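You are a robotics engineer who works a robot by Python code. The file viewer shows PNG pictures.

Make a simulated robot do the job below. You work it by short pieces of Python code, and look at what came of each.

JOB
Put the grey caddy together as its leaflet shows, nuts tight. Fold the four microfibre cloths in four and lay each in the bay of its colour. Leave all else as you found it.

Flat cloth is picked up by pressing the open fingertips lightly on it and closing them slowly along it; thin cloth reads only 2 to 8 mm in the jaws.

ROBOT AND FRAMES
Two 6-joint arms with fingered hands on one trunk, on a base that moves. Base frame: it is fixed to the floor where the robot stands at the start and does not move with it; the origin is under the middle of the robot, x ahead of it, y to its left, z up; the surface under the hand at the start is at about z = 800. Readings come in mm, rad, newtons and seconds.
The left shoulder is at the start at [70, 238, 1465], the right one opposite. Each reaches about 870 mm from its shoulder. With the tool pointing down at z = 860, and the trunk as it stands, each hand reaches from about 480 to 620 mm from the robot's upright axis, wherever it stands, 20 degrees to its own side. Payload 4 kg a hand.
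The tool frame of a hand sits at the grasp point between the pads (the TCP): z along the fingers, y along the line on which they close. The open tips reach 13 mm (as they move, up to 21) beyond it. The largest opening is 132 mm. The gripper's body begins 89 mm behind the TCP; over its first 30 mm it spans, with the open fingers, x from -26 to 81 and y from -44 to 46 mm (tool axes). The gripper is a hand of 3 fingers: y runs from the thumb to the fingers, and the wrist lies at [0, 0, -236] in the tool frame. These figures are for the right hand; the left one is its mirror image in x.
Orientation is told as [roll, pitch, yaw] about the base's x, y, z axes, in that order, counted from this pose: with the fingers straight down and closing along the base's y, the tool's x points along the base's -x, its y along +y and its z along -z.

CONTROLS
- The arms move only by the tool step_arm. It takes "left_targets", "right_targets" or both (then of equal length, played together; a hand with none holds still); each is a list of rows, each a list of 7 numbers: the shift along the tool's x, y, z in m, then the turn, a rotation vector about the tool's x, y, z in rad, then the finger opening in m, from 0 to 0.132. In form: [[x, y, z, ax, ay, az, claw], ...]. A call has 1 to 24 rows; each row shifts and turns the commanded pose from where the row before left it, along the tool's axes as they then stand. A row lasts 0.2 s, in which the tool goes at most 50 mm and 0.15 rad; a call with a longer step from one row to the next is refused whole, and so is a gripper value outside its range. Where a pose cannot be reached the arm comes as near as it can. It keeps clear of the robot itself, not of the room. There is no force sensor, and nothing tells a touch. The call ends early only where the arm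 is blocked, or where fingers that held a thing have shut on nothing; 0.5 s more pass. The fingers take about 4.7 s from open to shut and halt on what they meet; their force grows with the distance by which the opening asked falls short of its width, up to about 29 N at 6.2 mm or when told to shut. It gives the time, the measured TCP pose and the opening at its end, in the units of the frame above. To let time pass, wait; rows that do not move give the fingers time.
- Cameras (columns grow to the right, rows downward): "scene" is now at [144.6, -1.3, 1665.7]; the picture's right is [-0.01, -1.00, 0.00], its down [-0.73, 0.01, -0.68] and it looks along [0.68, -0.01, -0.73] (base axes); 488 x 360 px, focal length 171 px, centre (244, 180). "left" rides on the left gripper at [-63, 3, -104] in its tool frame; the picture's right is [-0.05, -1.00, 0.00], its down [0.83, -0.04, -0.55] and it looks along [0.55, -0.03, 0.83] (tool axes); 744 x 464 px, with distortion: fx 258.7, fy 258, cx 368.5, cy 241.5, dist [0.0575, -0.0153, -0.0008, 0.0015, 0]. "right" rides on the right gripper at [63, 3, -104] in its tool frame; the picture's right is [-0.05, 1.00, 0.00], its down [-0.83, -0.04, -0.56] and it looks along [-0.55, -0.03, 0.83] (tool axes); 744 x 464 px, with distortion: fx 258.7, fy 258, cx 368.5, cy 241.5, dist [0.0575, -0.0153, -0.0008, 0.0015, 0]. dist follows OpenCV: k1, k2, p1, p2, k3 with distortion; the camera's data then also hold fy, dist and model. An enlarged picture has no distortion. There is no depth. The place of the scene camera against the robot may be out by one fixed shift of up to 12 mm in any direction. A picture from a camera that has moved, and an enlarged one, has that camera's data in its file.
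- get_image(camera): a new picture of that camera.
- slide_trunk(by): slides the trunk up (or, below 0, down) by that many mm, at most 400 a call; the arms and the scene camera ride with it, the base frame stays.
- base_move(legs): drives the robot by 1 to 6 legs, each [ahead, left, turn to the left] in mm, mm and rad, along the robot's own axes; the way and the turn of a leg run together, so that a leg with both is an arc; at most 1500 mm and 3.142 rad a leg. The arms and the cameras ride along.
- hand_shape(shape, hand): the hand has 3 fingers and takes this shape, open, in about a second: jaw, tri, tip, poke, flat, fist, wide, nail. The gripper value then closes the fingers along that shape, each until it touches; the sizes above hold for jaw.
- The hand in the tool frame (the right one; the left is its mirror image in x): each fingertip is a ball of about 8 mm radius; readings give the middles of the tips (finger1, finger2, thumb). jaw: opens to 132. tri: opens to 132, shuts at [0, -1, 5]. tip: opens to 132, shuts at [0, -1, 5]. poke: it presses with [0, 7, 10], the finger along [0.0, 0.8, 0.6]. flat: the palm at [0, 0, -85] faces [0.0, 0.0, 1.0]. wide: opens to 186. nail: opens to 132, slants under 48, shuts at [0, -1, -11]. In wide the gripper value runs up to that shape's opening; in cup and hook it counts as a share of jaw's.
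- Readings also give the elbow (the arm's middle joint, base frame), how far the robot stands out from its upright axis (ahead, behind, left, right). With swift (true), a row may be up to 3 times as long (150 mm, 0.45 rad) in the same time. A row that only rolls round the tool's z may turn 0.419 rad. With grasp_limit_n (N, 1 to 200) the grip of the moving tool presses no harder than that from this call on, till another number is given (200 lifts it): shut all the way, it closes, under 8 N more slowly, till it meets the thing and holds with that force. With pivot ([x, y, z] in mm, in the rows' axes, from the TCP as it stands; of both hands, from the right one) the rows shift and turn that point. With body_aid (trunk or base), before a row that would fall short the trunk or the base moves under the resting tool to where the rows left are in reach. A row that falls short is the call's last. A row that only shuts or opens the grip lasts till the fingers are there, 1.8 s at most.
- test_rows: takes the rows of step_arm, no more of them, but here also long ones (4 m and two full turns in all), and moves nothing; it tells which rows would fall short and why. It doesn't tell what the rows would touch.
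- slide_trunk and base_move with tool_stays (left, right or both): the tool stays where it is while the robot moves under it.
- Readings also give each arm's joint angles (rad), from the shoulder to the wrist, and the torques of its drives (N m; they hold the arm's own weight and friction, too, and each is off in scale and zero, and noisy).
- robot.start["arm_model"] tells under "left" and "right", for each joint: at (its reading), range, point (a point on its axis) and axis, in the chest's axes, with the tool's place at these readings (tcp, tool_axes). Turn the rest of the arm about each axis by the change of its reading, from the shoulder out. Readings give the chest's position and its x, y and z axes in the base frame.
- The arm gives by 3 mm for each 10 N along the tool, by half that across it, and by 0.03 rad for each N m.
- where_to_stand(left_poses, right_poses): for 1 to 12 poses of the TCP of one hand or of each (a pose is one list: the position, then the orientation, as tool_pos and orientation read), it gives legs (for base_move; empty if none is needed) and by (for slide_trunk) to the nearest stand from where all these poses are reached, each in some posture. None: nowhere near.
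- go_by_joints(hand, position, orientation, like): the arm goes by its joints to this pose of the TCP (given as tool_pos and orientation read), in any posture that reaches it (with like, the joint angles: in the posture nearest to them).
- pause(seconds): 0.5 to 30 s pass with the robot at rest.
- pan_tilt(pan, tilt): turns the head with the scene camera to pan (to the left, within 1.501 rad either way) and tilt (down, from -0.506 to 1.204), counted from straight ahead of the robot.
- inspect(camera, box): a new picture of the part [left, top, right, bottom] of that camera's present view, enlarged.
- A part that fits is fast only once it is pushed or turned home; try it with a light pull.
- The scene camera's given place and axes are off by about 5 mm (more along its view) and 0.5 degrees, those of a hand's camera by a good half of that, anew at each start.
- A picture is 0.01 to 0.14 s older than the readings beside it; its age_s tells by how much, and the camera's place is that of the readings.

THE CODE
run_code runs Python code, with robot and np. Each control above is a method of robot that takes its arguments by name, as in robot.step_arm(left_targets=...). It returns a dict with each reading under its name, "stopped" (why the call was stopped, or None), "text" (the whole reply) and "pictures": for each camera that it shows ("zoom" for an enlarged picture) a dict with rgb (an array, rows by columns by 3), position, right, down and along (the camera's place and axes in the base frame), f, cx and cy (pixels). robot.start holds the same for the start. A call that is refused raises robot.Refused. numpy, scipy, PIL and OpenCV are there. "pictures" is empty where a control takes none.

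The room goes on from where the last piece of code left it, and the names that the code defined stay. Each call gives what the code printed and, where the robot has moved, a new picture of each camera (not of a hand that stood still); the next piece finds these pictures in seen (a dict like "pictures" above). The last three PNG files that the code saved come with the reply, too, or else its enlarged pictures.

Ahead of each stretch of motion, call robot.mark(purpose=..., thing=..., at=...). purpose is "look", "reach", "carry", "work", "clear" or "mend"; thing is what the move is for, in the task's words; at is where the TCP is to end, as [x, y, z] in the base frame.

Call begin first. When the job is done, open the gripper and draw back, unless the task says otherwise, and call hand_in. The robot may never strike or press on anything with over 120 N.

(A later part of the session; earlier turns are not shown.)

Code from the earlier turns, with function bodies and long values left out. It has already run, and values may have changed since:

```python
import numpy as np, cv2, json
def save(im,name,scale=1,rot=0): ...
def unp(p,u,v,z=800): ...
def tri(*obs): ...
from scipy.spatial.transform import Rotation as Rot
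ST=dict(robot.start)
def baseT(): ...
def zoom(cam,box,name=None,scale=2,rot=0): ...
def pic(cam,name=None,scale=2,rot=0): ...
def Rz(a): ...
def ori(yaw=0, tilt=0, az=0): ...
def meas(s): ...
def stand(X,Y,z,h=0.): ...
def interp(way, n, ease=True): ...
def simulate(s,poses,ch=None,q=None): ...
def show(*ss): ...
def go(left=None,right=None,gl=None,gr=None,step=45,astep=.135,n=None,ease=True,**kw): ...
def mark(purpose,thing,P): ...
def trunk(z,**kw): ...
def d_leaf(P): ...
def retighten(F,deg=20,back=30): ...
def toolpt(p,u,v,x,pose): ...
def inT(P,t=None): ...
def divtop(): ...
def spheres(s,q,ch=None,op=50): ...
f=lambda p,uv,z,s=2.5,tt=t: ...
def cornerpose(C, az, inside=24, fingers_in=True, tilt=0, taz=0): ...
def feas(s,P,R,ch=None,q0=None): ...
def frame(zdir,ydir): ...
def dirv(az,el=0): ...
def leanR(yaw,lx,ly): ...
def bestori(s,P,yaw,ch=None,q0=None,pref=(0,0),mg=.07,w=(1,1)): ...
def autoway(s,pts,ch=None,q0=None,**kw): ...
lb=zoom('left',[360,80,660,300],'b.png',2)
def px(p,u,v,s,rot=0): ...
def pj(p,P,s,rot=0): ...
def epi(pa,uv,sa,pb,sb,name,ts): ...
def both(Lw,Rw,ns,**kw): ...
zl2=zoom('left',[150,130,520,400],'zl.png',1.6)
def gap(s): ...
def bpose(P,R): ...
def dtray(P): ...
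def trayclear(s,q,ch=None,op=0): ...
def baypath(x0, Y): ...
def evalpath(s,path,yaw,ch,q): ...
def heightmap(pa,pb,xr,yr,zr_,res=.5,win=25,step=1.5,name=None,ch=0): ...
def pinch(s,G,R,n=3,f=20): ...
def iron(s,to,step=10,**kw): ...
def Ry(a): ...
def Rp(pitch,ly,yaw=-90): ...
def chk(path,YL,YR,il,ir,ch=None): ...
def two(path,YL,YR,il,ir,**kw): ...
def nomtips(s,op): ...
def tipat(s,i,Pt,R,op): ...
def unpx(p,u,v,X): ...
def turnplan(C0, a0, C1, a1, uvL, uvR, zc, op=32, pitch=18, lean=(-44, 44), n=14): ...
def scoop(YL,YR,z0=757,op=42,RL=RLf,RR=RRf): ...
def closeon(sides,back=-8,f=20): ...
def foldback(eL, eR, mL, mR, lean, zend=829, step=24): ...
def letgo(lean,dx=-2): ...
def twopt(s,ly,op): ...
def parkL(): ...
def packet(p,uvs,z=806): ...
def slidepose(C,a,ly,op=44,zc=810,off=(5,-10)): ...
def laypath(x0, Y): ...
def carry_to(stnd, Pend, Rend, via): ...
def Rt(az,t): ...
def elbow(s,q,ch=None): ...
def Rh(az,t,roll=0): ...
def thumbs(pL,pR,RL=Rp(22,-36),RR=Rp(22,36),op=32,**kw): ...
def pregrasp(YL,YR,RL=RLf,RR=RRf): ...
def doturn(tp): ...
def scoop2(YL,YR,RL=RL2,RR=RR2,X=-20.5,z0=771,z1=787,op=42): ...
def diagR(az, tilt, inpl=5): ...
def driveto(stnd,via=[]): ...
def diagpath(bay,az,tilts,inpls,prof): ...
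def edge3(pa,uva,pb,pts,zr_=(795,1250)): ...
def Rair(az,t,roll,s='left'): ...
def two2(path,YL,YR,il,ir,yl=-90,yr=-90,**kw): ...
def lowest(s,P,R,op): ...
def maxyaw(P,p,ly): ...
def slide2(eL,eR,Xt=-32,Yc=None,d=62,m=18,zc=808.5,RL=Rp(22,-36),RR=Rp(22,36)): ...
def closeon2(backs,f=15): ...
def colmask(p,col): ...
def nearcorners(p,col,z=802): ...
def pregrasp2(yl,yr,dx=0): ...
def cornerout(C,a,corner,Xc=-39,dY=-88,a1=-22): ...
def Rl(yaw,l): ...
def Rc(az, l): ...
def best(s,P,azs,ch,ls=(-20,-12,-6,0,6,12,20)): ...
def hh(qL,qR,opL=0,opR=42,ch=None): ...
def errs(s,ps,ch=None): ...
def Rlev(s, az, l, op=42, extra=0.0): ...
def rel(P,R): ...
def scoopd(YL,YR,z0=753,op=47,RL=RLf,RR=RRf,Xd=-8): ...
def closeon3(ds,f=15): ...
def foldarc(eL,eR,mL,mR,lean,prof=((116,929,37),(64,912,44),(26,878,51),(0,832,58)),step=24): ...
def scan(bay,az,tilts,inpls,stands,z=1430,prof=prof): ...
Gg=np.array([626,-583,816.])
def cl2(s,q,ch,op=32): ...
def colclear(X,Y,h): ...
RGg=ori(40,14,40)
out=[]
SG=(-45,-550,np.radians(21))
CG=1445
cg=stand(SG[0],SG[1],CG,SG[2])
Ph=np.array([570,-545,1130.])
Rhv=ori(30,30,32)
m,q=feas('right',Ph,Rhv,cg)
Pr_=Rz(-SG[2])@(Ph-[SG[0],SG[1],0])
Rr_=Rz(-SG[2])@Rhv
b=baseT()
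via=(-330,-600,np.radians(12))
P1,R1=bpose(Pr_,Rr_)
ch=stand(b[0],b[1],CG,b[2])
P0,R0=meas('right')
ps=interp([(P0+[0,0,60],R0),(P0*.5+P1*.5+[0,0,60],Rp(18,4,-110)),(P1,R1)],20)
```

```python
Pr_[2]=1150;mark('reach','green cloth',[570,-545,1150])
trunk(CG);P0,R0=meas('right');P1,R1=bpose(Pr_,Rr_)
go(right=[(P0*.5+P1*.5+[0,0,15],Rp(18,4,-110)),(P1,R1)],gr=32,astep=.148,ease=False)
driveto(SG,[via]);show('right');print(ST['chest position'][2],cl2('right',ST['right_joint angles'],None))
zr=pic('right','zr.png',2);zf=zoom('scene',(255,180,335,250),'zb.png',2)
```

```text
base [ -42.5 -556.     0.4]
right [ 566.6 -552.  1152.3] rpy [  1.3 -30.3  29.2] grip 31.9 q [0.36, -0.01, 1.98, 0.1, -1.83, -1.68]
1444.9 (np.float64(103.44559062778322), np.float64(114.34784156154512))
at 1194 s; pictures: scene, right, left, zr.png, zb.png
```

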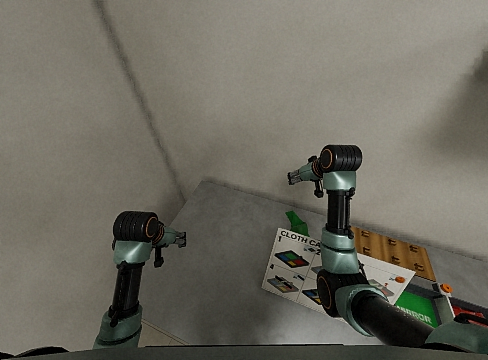

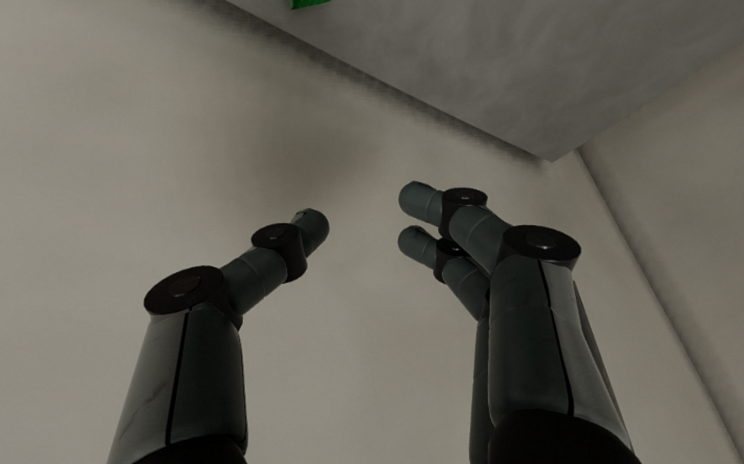

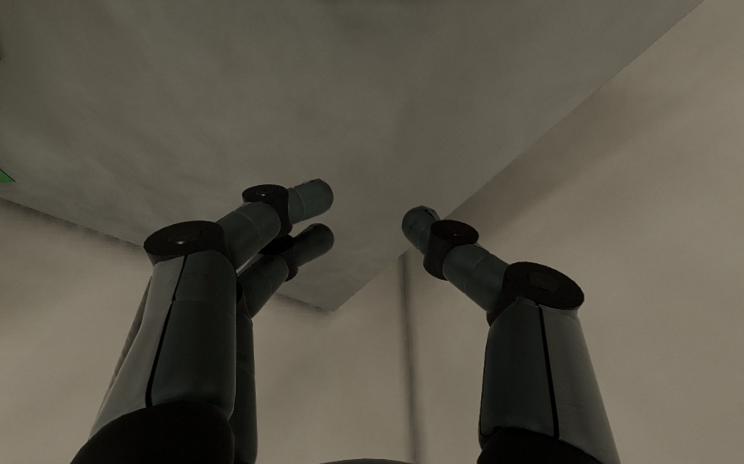

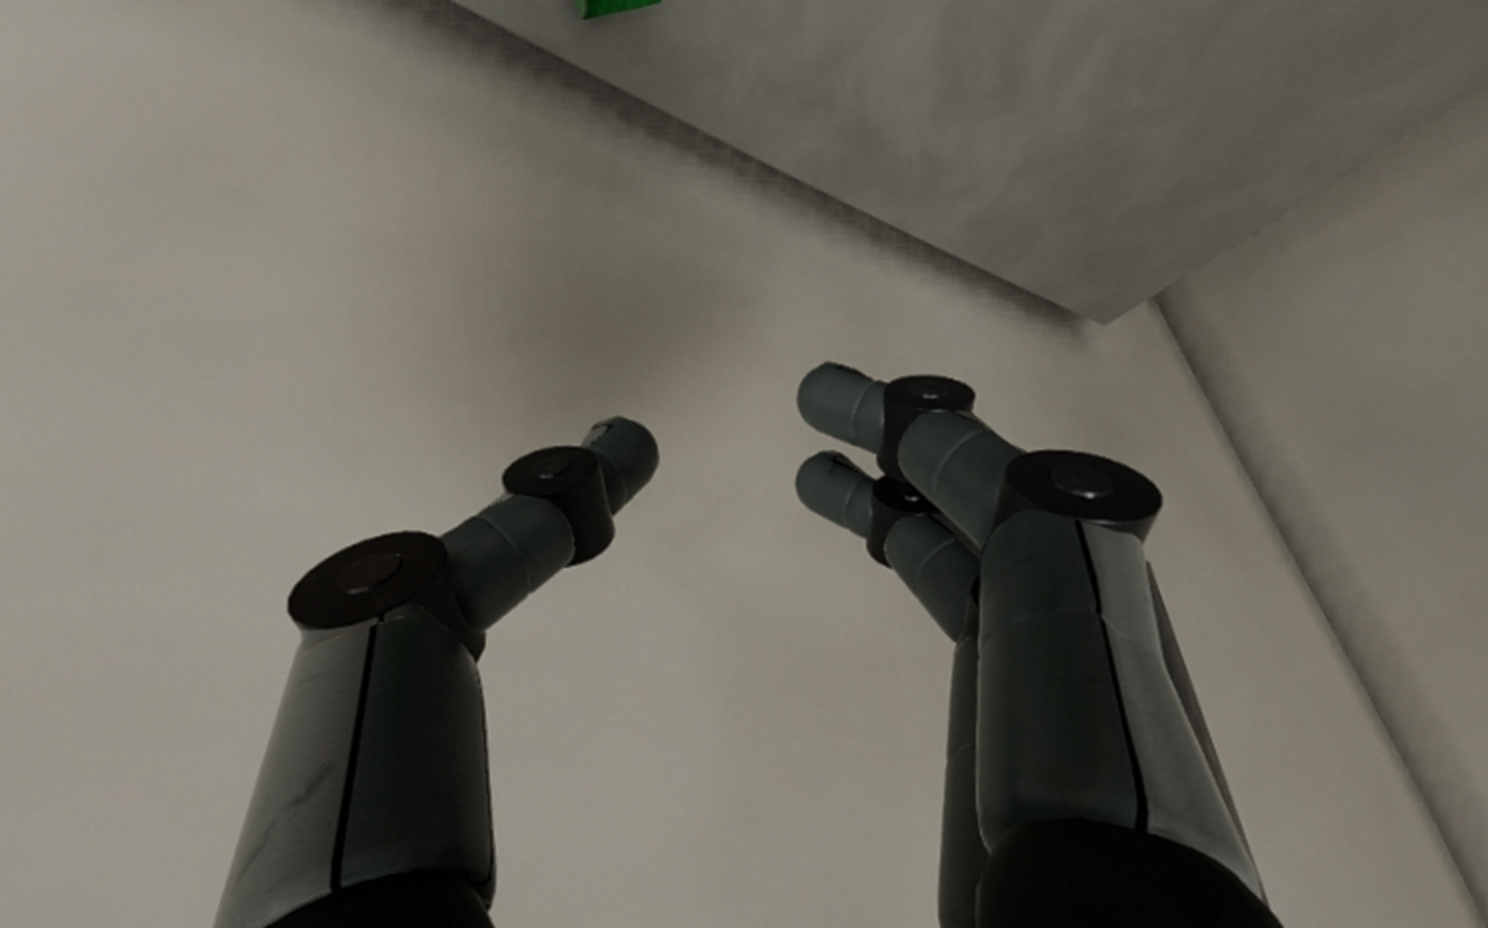

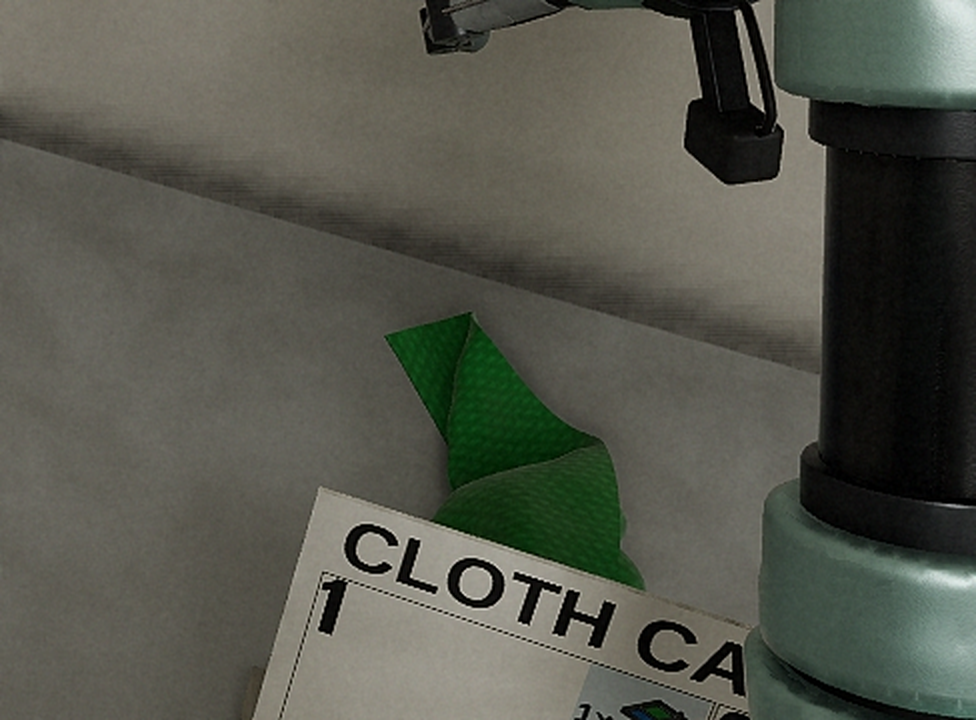

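```python
print('leaflet top-left',unp(*px(zf,319,488,2),1071),'corner',unp(*px(zf,385,336,2),802),'ridge end',unp(*px(zf,472,313,2),827),'ridge base',unp(*px(zf,447,445,2),815))
zf0=zf
w=[([612,-570,1030],ori(25,20,30)),([618,-578,905],ori(20,14,20))]
ps=interp([meas('right')]+w+[(Gg,ori(20,14,20))],14);r=simulate('right',ps);print(errs('right',ps),[np.round(cl2('right',q,None)).tolist() for q in r[2]])
if min(min(cl2('right',q,None)) for q in r[2][:11])>25:
    go(right=w,step=36);show('right');zr=zoom('right',(180,0,520,260),'zr.png',2);zf=zoom('scene',(270,160,370,280),'zb.png',2)
```

```text
leaflet top-left [ 389.  -523.7 1071. ] corner [ 633.6 -548.1  802. ] ridge end [ 646.8 -587.5  827. ] ridge base [ 572.6 -589.2  815. ]
[(0, 0.19), (0, 0.2), (0, 0.22), (0, 0.23), (0, 0.25), (0, 0.25), (0, 0.24), (0, 0.24), (0, 0.24), (0, 0.24), (0, 0.25), (0, 0.27), (0, 0.29), (0, 0.21)] [[99.0, 106.0], [93.0, 97.0], [86.0, 89.0], [78.0, 80.0], [71.0, 71.0], [63.0, 68.0], [55.0, 67.0], [46.0, 66.0], [38.0, 65.0], [31.0, 64.0], [24.0, 62.0], [19.0, 60.0], [21.0, 58.0], [35.0, 56.0]]
at 1194 s; pictures: none, as the robot has not moved
```

```python
w=[([622,-572,1030],ori(20,15,25)),([628,-580,900],ori(15,7,15))]
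ps=interp([meas('right')]+w+[(Gg,ori(15,14,15))],14);r=simulate('right',ps);print(errs('right',ps),[np.round(cl2('right',q,None)).tolist() for q in r[2]])
if r[0]<1 and min(min(cl2('right',q,None)) for q in r[2])>28:
    go(right=w,step=36);show('right');zr=zoom('right',(180,0,520,260),'zr.png',2);zf=zoom('scene',(270,160,370,280),'zb.png',2)
```

```text
[(0, 0.19), (0, 0.2), (0, 0.22), (0, 0.24), (0, 0.25), (0, 0.26), (0, 0.26), (0, 0.27), (0, 0.27), (0, 0.29), (0, 0.29), (0, 0.29), (0, 0.3), (0, 0.21)] [[98.0, 105.0], [92.0, 95.0], [85.0, 85.0], [79.0, 75.0], [74.0, 65.0], [69.0, 60.0], [63.0, 59.0], [58.0, 58.0], [54.0, 56.0], [53.0, 52.0], [46.0, 53.0], [35.0, 58.0], [29.0, 58.0], [35.0, 59.0]]
right [ 630.9 -579.3  897.6] rpy [-0.2 -6.7 15. ] grip 31.9 q [0.64, 0.03, 0.79, 0.02, -1.31, -1.5]
at 1196 s; pictures: scene, right, zr.png, zb.png
```

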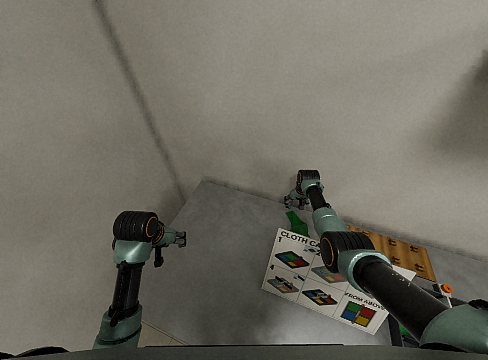

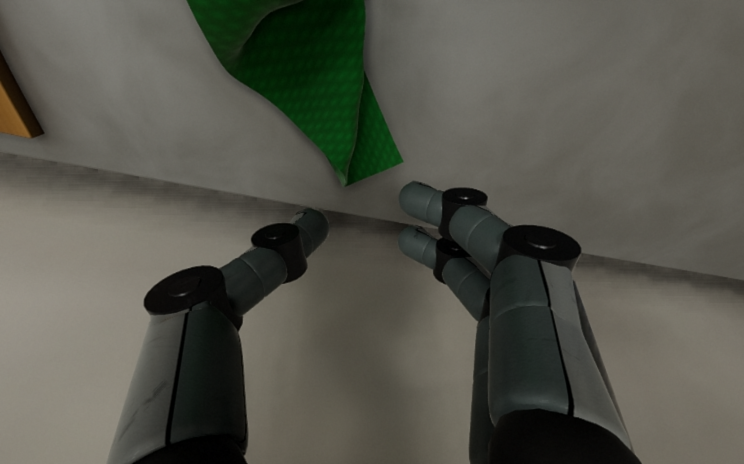

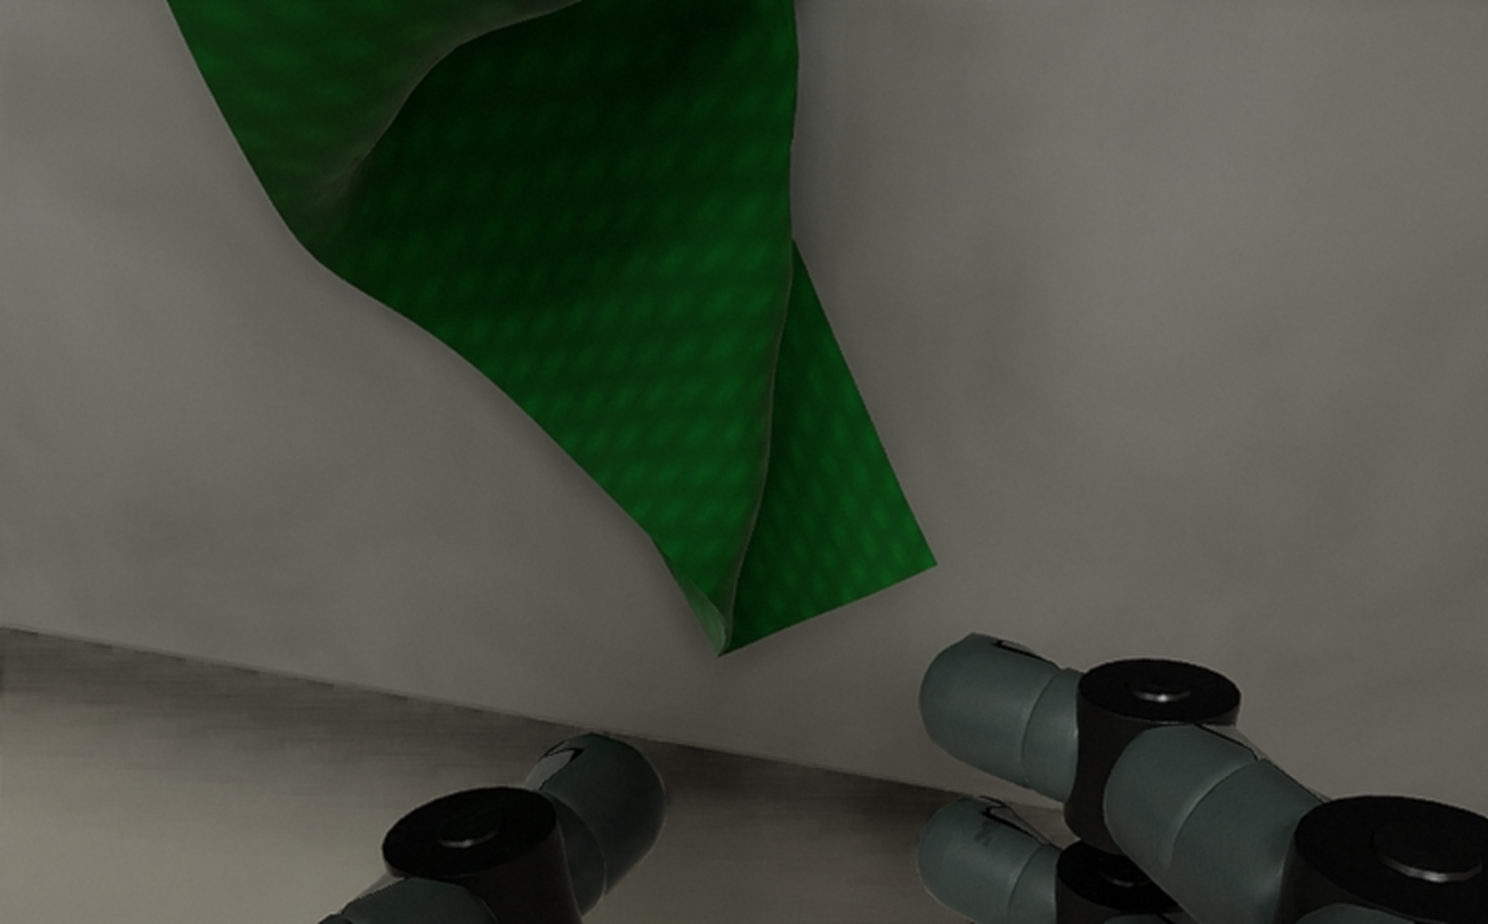

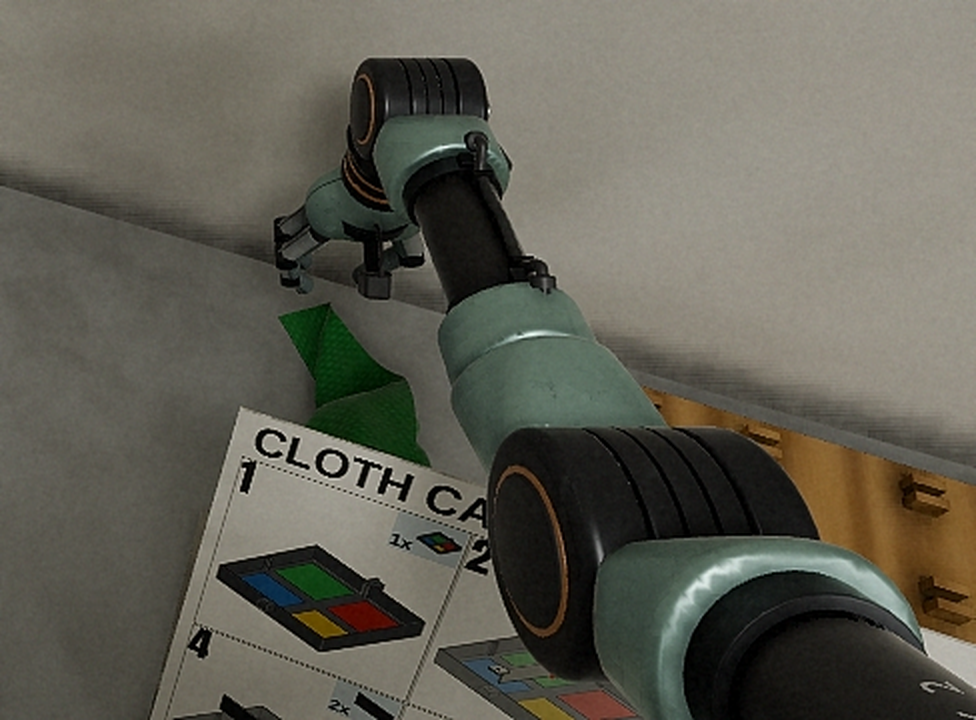

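```python
print('corner',unp(*px(zr,937,565,2),802),'edge',unp(*px(zr,793,240,2),802),'fold end',unp(*px(zr,719,657,2),802),tri(px(zr,719,657,2),px(zf0,472,313,2)))
crest2=[(682,713),(668,710),(650,697),(630,686),(607,688)]
for uv in[(735,600),(745,555),(765,470),(775,370),(790,280)]:
    print(uv,edge3(zr,uv,zf0,[(472,313),(464,345),(454,385),(448,430),(447,470)]))
for uv in[(690,600),(650,540),(560,450),(440,340),(315,258)]:
    print('far edge',uv,edge3(zr,uv,zf0,[(472,313),(480,330),(520,385),(560,425),(600,442)]))
save(lb['rgb'][:140,90:230],'g0.png',7);save(zl2['rgb'][390:464,340:460],'g1.png',8)
```

```text
corner [ 634.1 -548.4  802. ] edge [ 584.1 -589.   802. ] fold end [ 664.7 -589.6  802. ] (array([ 664.3, -589.9,  802.2]), [0.3, 0.3])
(735, 600) (array([ 644.2, -588.6,  814.8]), 0.3)
(745, 555) (array([ 635.5, -588.1,  813. ]), 0.0)
(765, 470) (array([ 617.5, -587.3,  816.8]), 0.3)
(775, 370) (array([ 603.1, -588.4,  807.9]), 0.1)
(790, 280) (array([ 588.7, -588.5,  809.6]), 0.2)
far edge (690, 600) (array([ 650.6, -597.6,  805.8]), 0.4)
far edge (650, 540) (array([ 638.2, -606.8,  808.7]), 0.3)
far edge (560, 450) (array([ 628.6, -626.9,  797.3]), 0.8)
far edge (440, 340) (array([ 612.4, -648.2,  800.9]), 0.5)
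far edge (315, 258) (array([ 599.7, -661.7,  818.1]), 1.0)
at 1196 s; pictures: g0.png, g1.png
```

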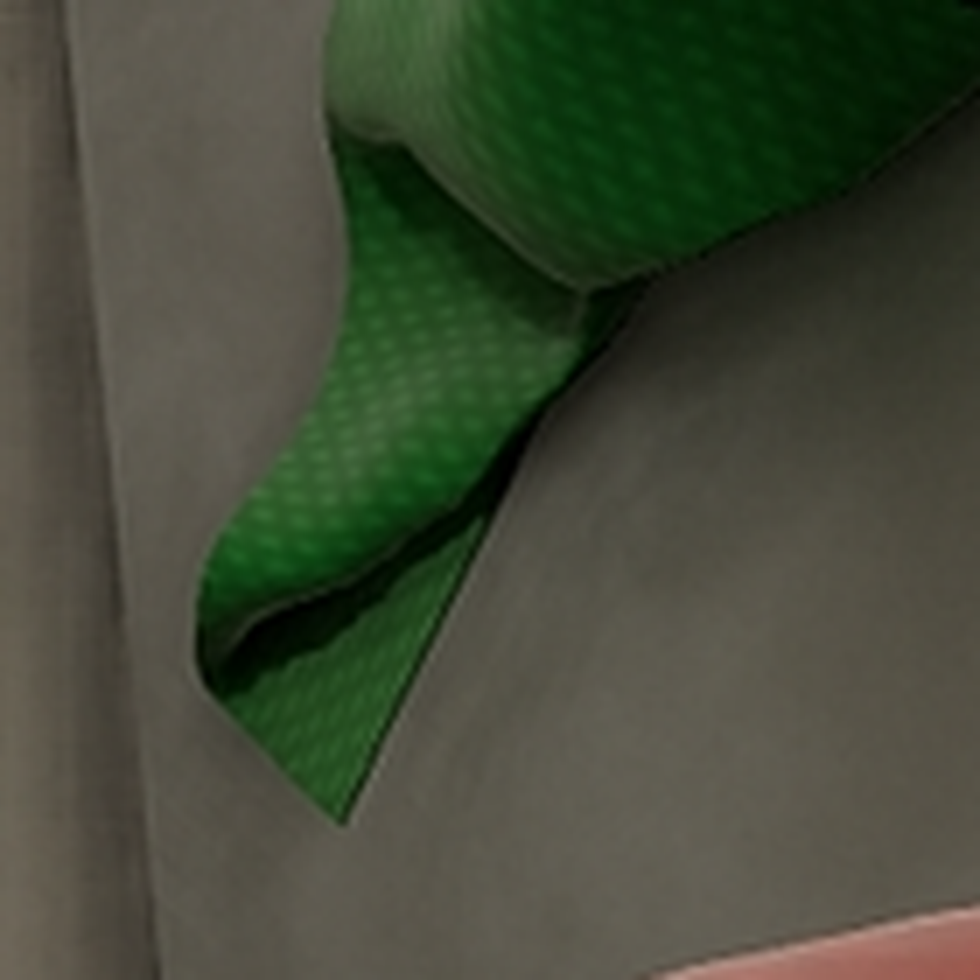

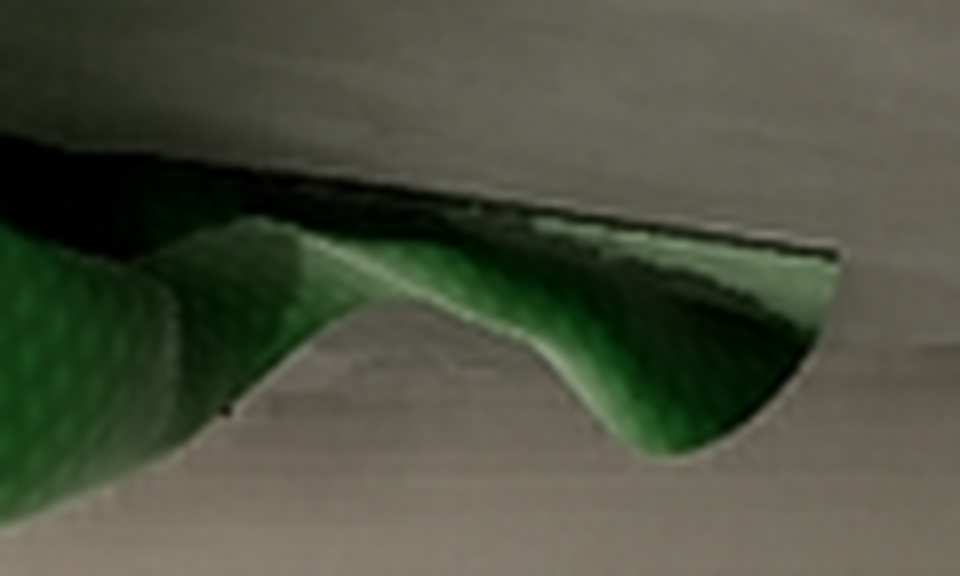

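```python
RG=Rlev('right',98,13,op=32,extra=0);G=np.array([628,-590,814.5]);print(G+nomtips('right',32)@RG.T)
w=[(G+[2,3,42],Rlev('right',99,8,op=32)),(G+[0,0,16],Rlev('right',98,11,op=32))]
ps=interp([meas('right')]+w+[(G,RG)],8);r=simulate('right',ps);print(errs('right',ps),[np.round(cl2('right',q,None)).tolist() for q in r[2]])
if r[0]<1 and min(min(cl2('right',q,None)) for q in r[2])>24:
    mark('reach','green cloth',G);go(right=w,step=26);pinch('right',G,RG,n=2)
    zr=zoom('right',(280,130,450,270),'zr.png',2)
```

```text
[[ 614.1 -566.7  808.8]
 [ 637.3 -563.9  814.2]
 [ 632.3 -614.3  808.7]]
[(0, 0.3), (0, 0.31), (0, 0.32), (0, 0.33), (0, 0.32), (0, 0.32), (0, 0.33), (0, 0.28)] [[52.0, 47.0], [49.0, 48.0], [46.0, 49.0], [44.0, 50.0], [38.0, 54.0], [32.0, 55.0], [29.0, 55.0], [29.0, 55.0]]
right pressed to 816.6 gap [21.9 19.3 16.4]
at 1202 s; pictures: scene, right, zr.png
```

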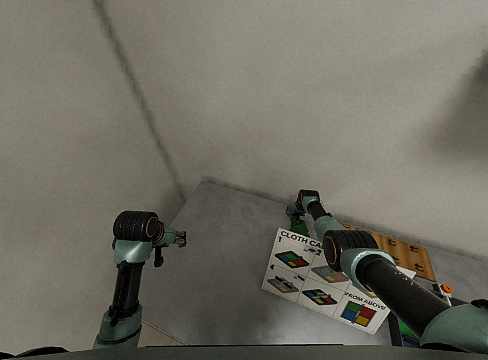

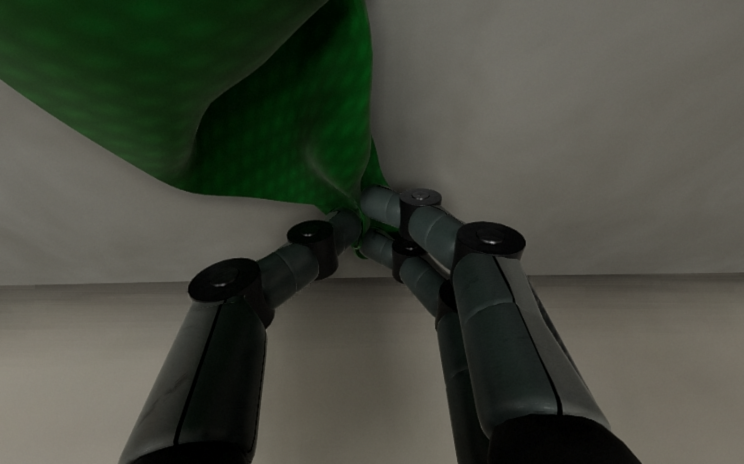

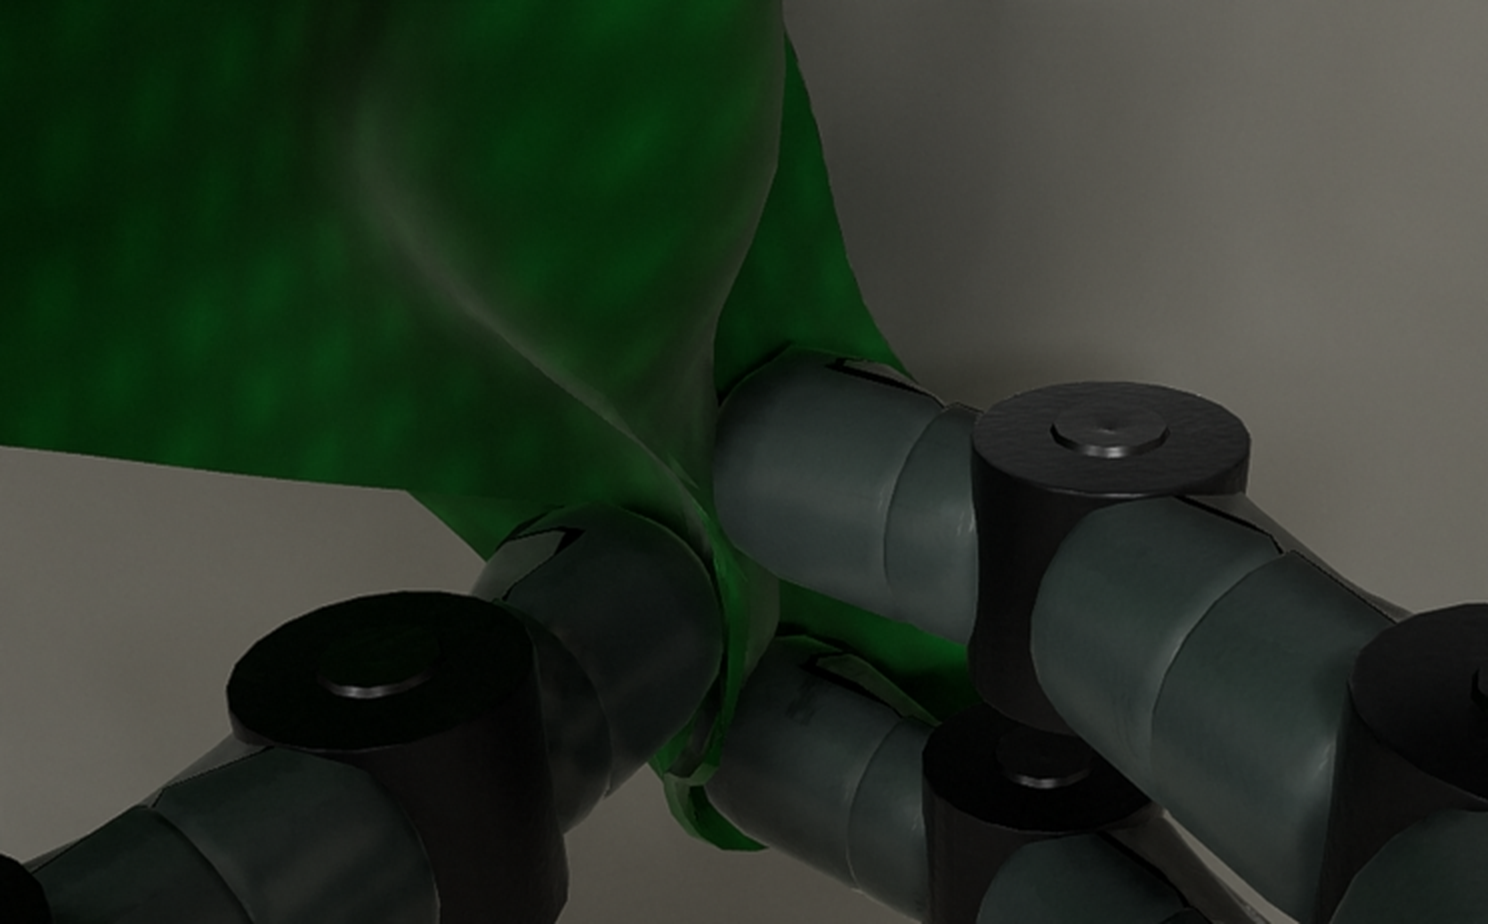

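```python
w=[(G+[2,3,42],Rlev('right',99,8,op=32)),([628,-580,900],ori(8,7,15)),([620,-565,1030],ori(-15,15,25)),([570,-520,1175],ori(-60,33,32))]
ps=interp([meas('right')]+w,16);r=simulate('right',ps);print(errs('right',ps),[np.round(cl2('right',q,None,0)).tolist() for q in r[2]])
if r[0]<1 and min(min(cl2('right',q,None,0)) for q in r[2])>24:
    mark('carry','green cloth',w[-1][0]);go(right=w,step=32);print(gap('right'))
    zf=zoom('scene',(250,150,350,250),'zb.png',2)
```

```text
[(0, 0.32), (0, 0.31), (0, 0.28), (0, 0.27), (0, 0.26), (0, 0.25), (0, 0.24), (0, 0.24), (0, 0.23), (0, 0.21), (0, 0.2), (0, 0.18), (0, 0.16), (0, 0.13), (0, 0.09), (0, 0.07)] [[36.0, 51.0], [46.0, 50.0], [50.0, 51.0], [52.0, 54.0], [57.0, 55.0], [63.0, 56.0], [70.0, 58.0], [74.0, 62.0], [77.0, 67.0], [81.0, 72.0], [85.0, 77.0], [89.0, 82.0], [94.0, 88.0], [100.0, 95.0], [106.0, 101.0], [110.0, 105.0]]
[21.5 19.3 16.4]
at 1205 s; pictures: scene, right, zb.png
```

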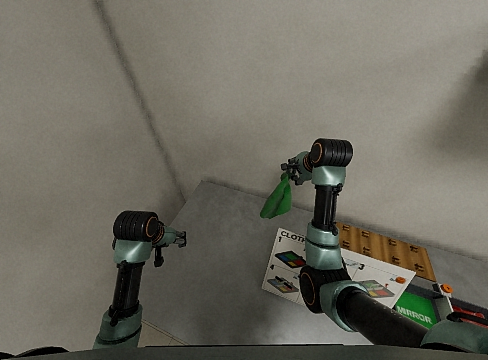

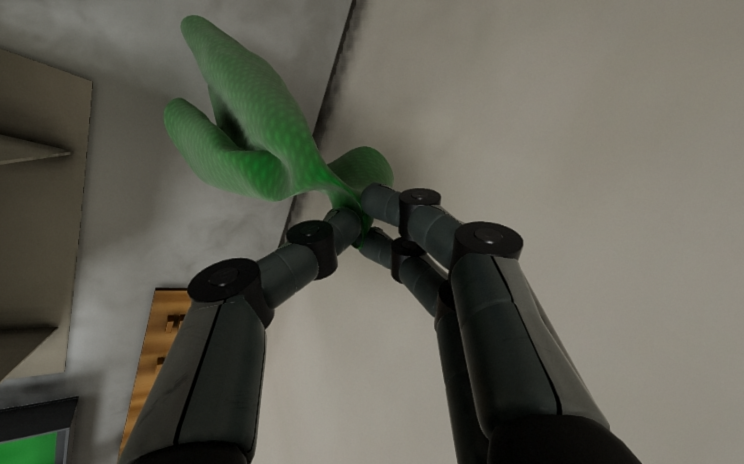

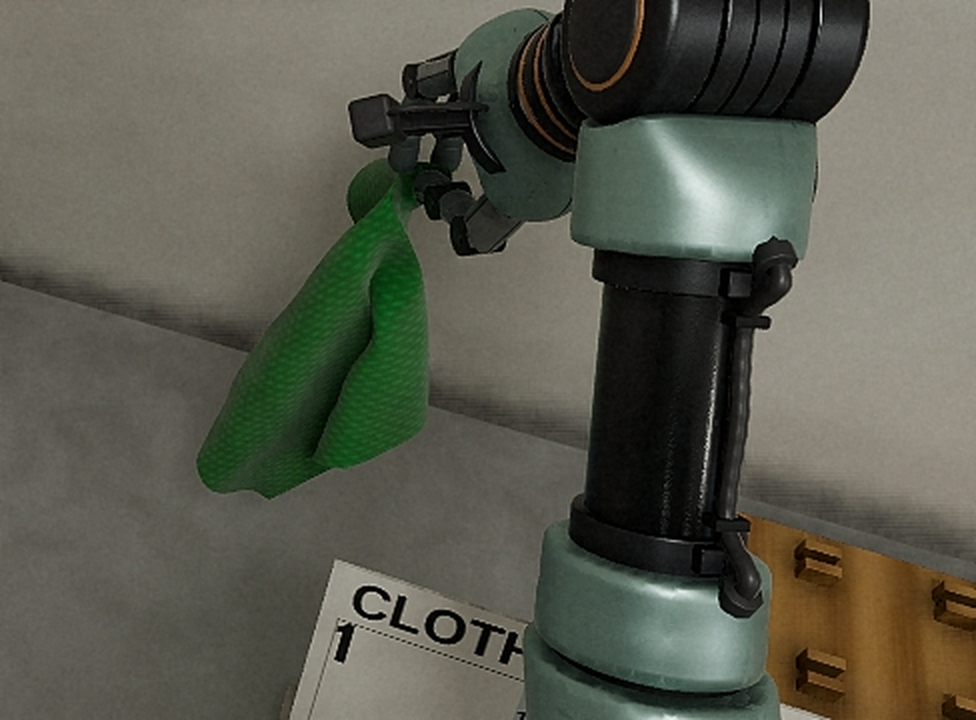

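```python
mark('carry','green cloth',[144,-426,1175])
driveto((-441,-240,0),[(-70,-355,np.radians(20)),(-330,-305,np.radians(14))]);show();print(gap('right'))
zf=zoom('scene',(235,150,335,250),'zb.png',2)
```

```text
base [-439.5 -243.     0. ]
left [ -62.6   13.7 1029.2] rpy [   2.2   11.7 -169.1] grip 32.3 q [-0.17, 0.09, 2.28, 0.08, -1.9, -1.33]
right [ 144.8 -416.3 1172.7] rpy [ 32.8   0.7 -79.7] grip 0.0 q [0.4, -0.14, 1.99, -0.04, -1.82, -0.17]
[21.5 19.3 16.4]
at 1210 s; pictures: scene, right, left, zb.png
```

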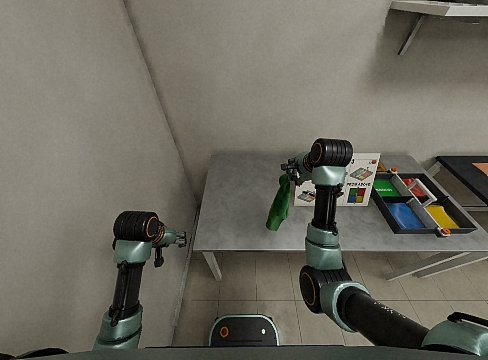

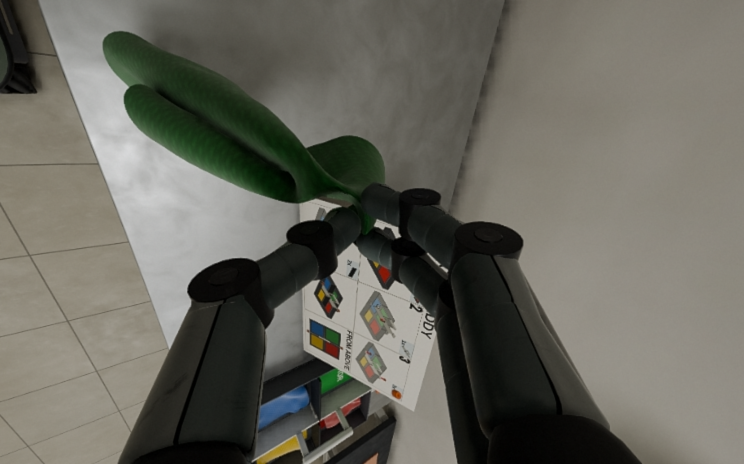

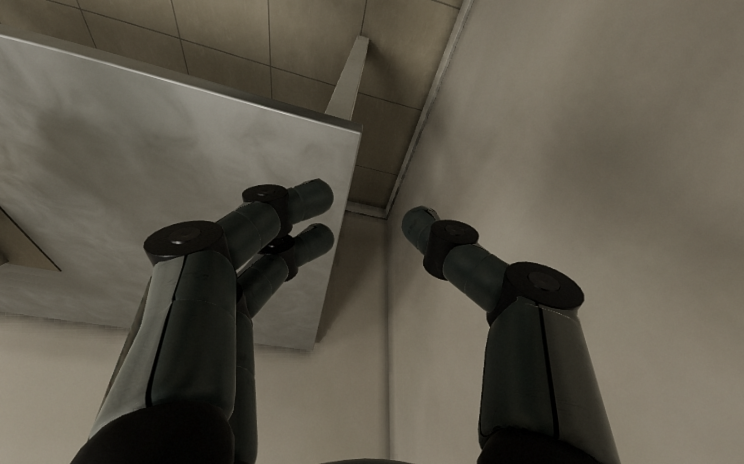

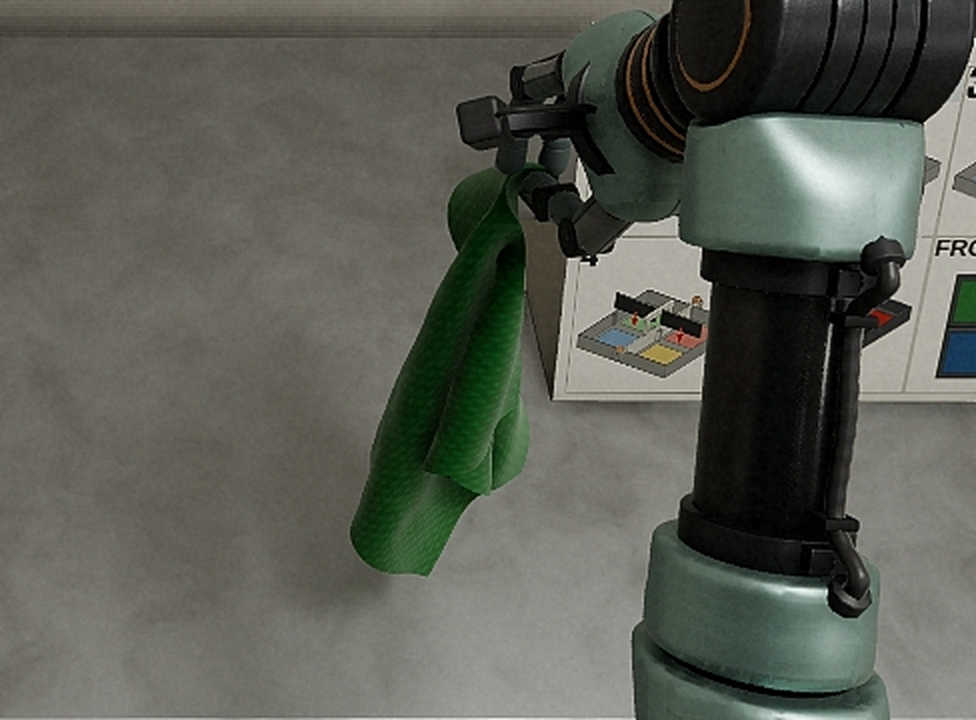

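```python
dz=45
Lw=[([40,-60,1010+dz],Rh(-80,50)),([70,-90,985+dz],Rh(-80,62))];Rw=[([150,-325,1190+dz],Rp(20,36,-90))]
for s,w in(('left',Lw),('right',Rw)): print(errs(s,interp([meas(s)]+w,10)))
mark('reach','green cloth',[70,-90,985]);go(left=Lw,right=Rw,gl=32);trunk(1400)
robot.pause(seconds=1.0)
zf=zoom('scene',(215,140,315,240),'zb.png',2);pl=pic('left','l.png',2);show()
```

```text
[(0, 0.05), (0, 0.0), (0, 0.0), (0, 0.03), (0, 0.09), (0, 0.17), (0, 0.26), (0, 0.37), (0, 0.47), (0, 0.45)]
[(0, 0.07), (0, 0.09), (0, 0.1), (0, 0.08), (0, 0.07), (0, 0.06), (0, 0.06), (0, 0.06), (0, 0.07), (0, 0.07)]
left [ 70.  -90.1 985.8] rpy [ -0.1 -61.8 -80. ] grip 32.3 q [0.2, 0.29, 1.44, 1.36, -1.49, 0.12]
right [ 150.6 -326.9 1190.7] rpy [ 24.5  33.5 -75.9] grip 0.0 q [0.64, -0.02, 1.75, 0.65, -1.94, 0.29]
at 1216 s; pictures: scene, right, left, zb.png, l.png
```

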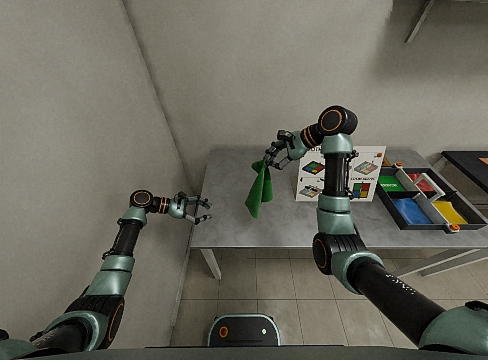

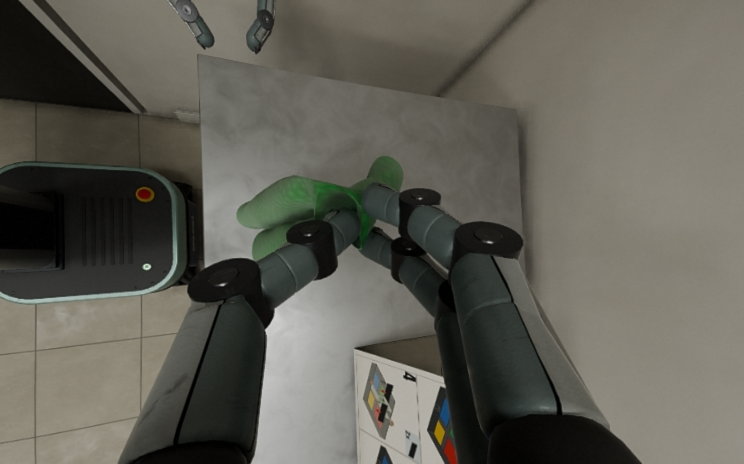

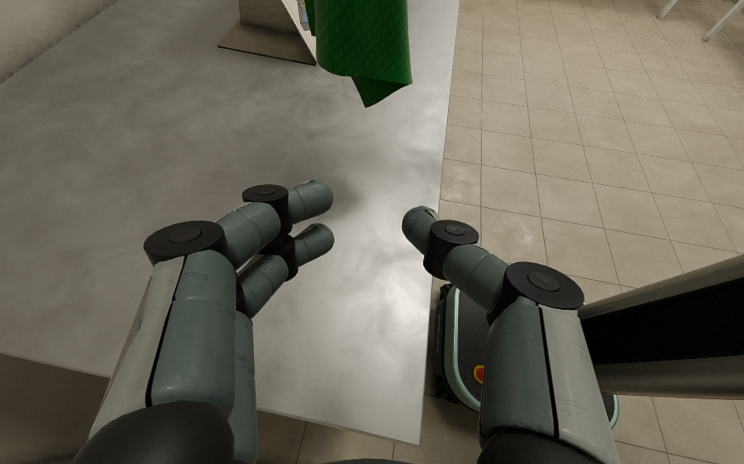

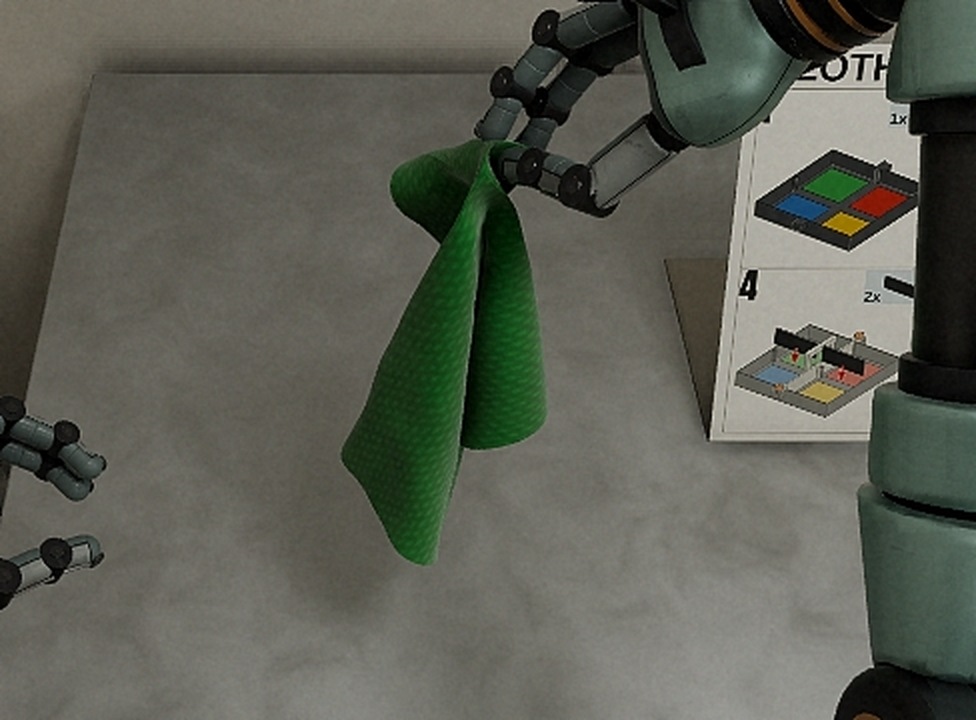

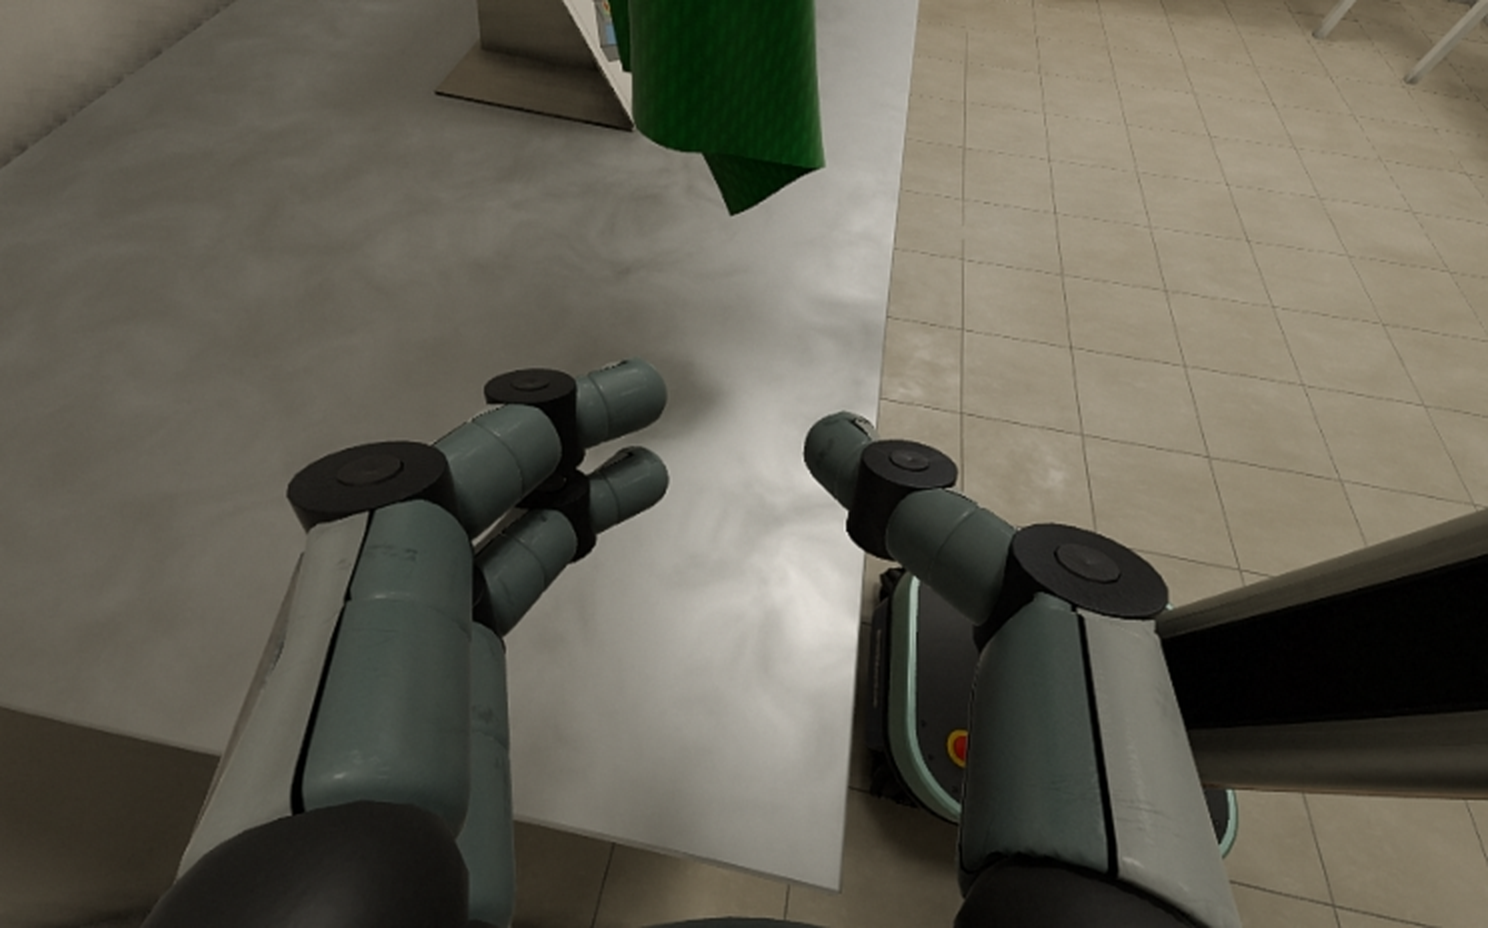

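```python
for P,R in[([120,-110,985],Rh(-80,84)),([150,-110,985],Rh(-85,84)),([170,-110,990],Rh(-90,80)),([190,-110,990],Rh(-95,78))]:
    m,q=feas('left',P,R);S=spheres('left',q);print(P,round(m,2),round(max(p[1]+r for p,r,n in S)))
pl0=pl
mark('look','green cloth',[150,-110,985]);go(left=[([150,-110,985],Rh(-85,84))])
pl=pic('left');zl=zoom('left',(250,0,520,230),'zl.png',2);zf=zoom('scene',(215,140,315,240),'zb.png',2)
```

```text
[120, -110, 985] 0.42 166
[150, -110, 985] -0.13 165
[170, -110, 990] -0.32 159
[190, -110, 990] -0.56 152
Traceback (most recent call last):
  File "code510", line 4, in <module>
    mark('look','green cloth',[150,-110,985]);go(left=[([150,-110,985],Rh(-85,84))])
                                              ~~^^^^^^^^^^^^^^^^^^^^^^^^^^^^^^^^^^^^
  File "code17", line 48, in go
    return play({s:interp(w,N,ease) for s,w in ways.items()},dict(left=gl,right=gr),**kw)
  File "code20", line 27, in play
    if t: raise Exception(f'{s} path out of reach ({w:.0f}): {t}')
          ^^^^^^^^^^^^^^^^^^^^^^^^^^^^^^^^^^^^^^^^^^^^^^^^^^^^^^^^
Exception: left path out of reach (13): row 3 (row 3: the arm is stretched; short by 6.0 mm and 0.035 rad; the last pose is in reach with the trunk moved by -100.0 mm; with body_aid the robot looks for a place from which the rows are in reach)
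at 1216 s; pictures: scene
```

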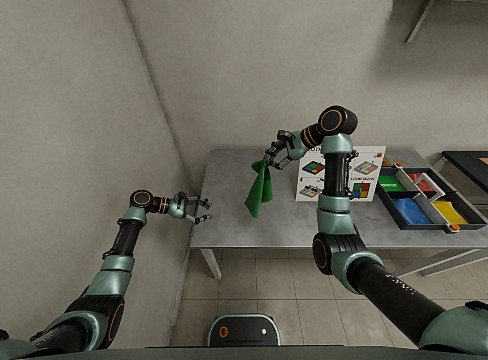

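```python
go(left=[([122,-115,990],Rh(-80,84))])
pl=pic('left');zl=zoom('left',(250,0,520,260),'zl.png',2);zf=zoom('scene',(215,140,315,240),'zb.png',2)
```

```text
at 1218 s; pictures: scene, left, zl.png, zb.png
```

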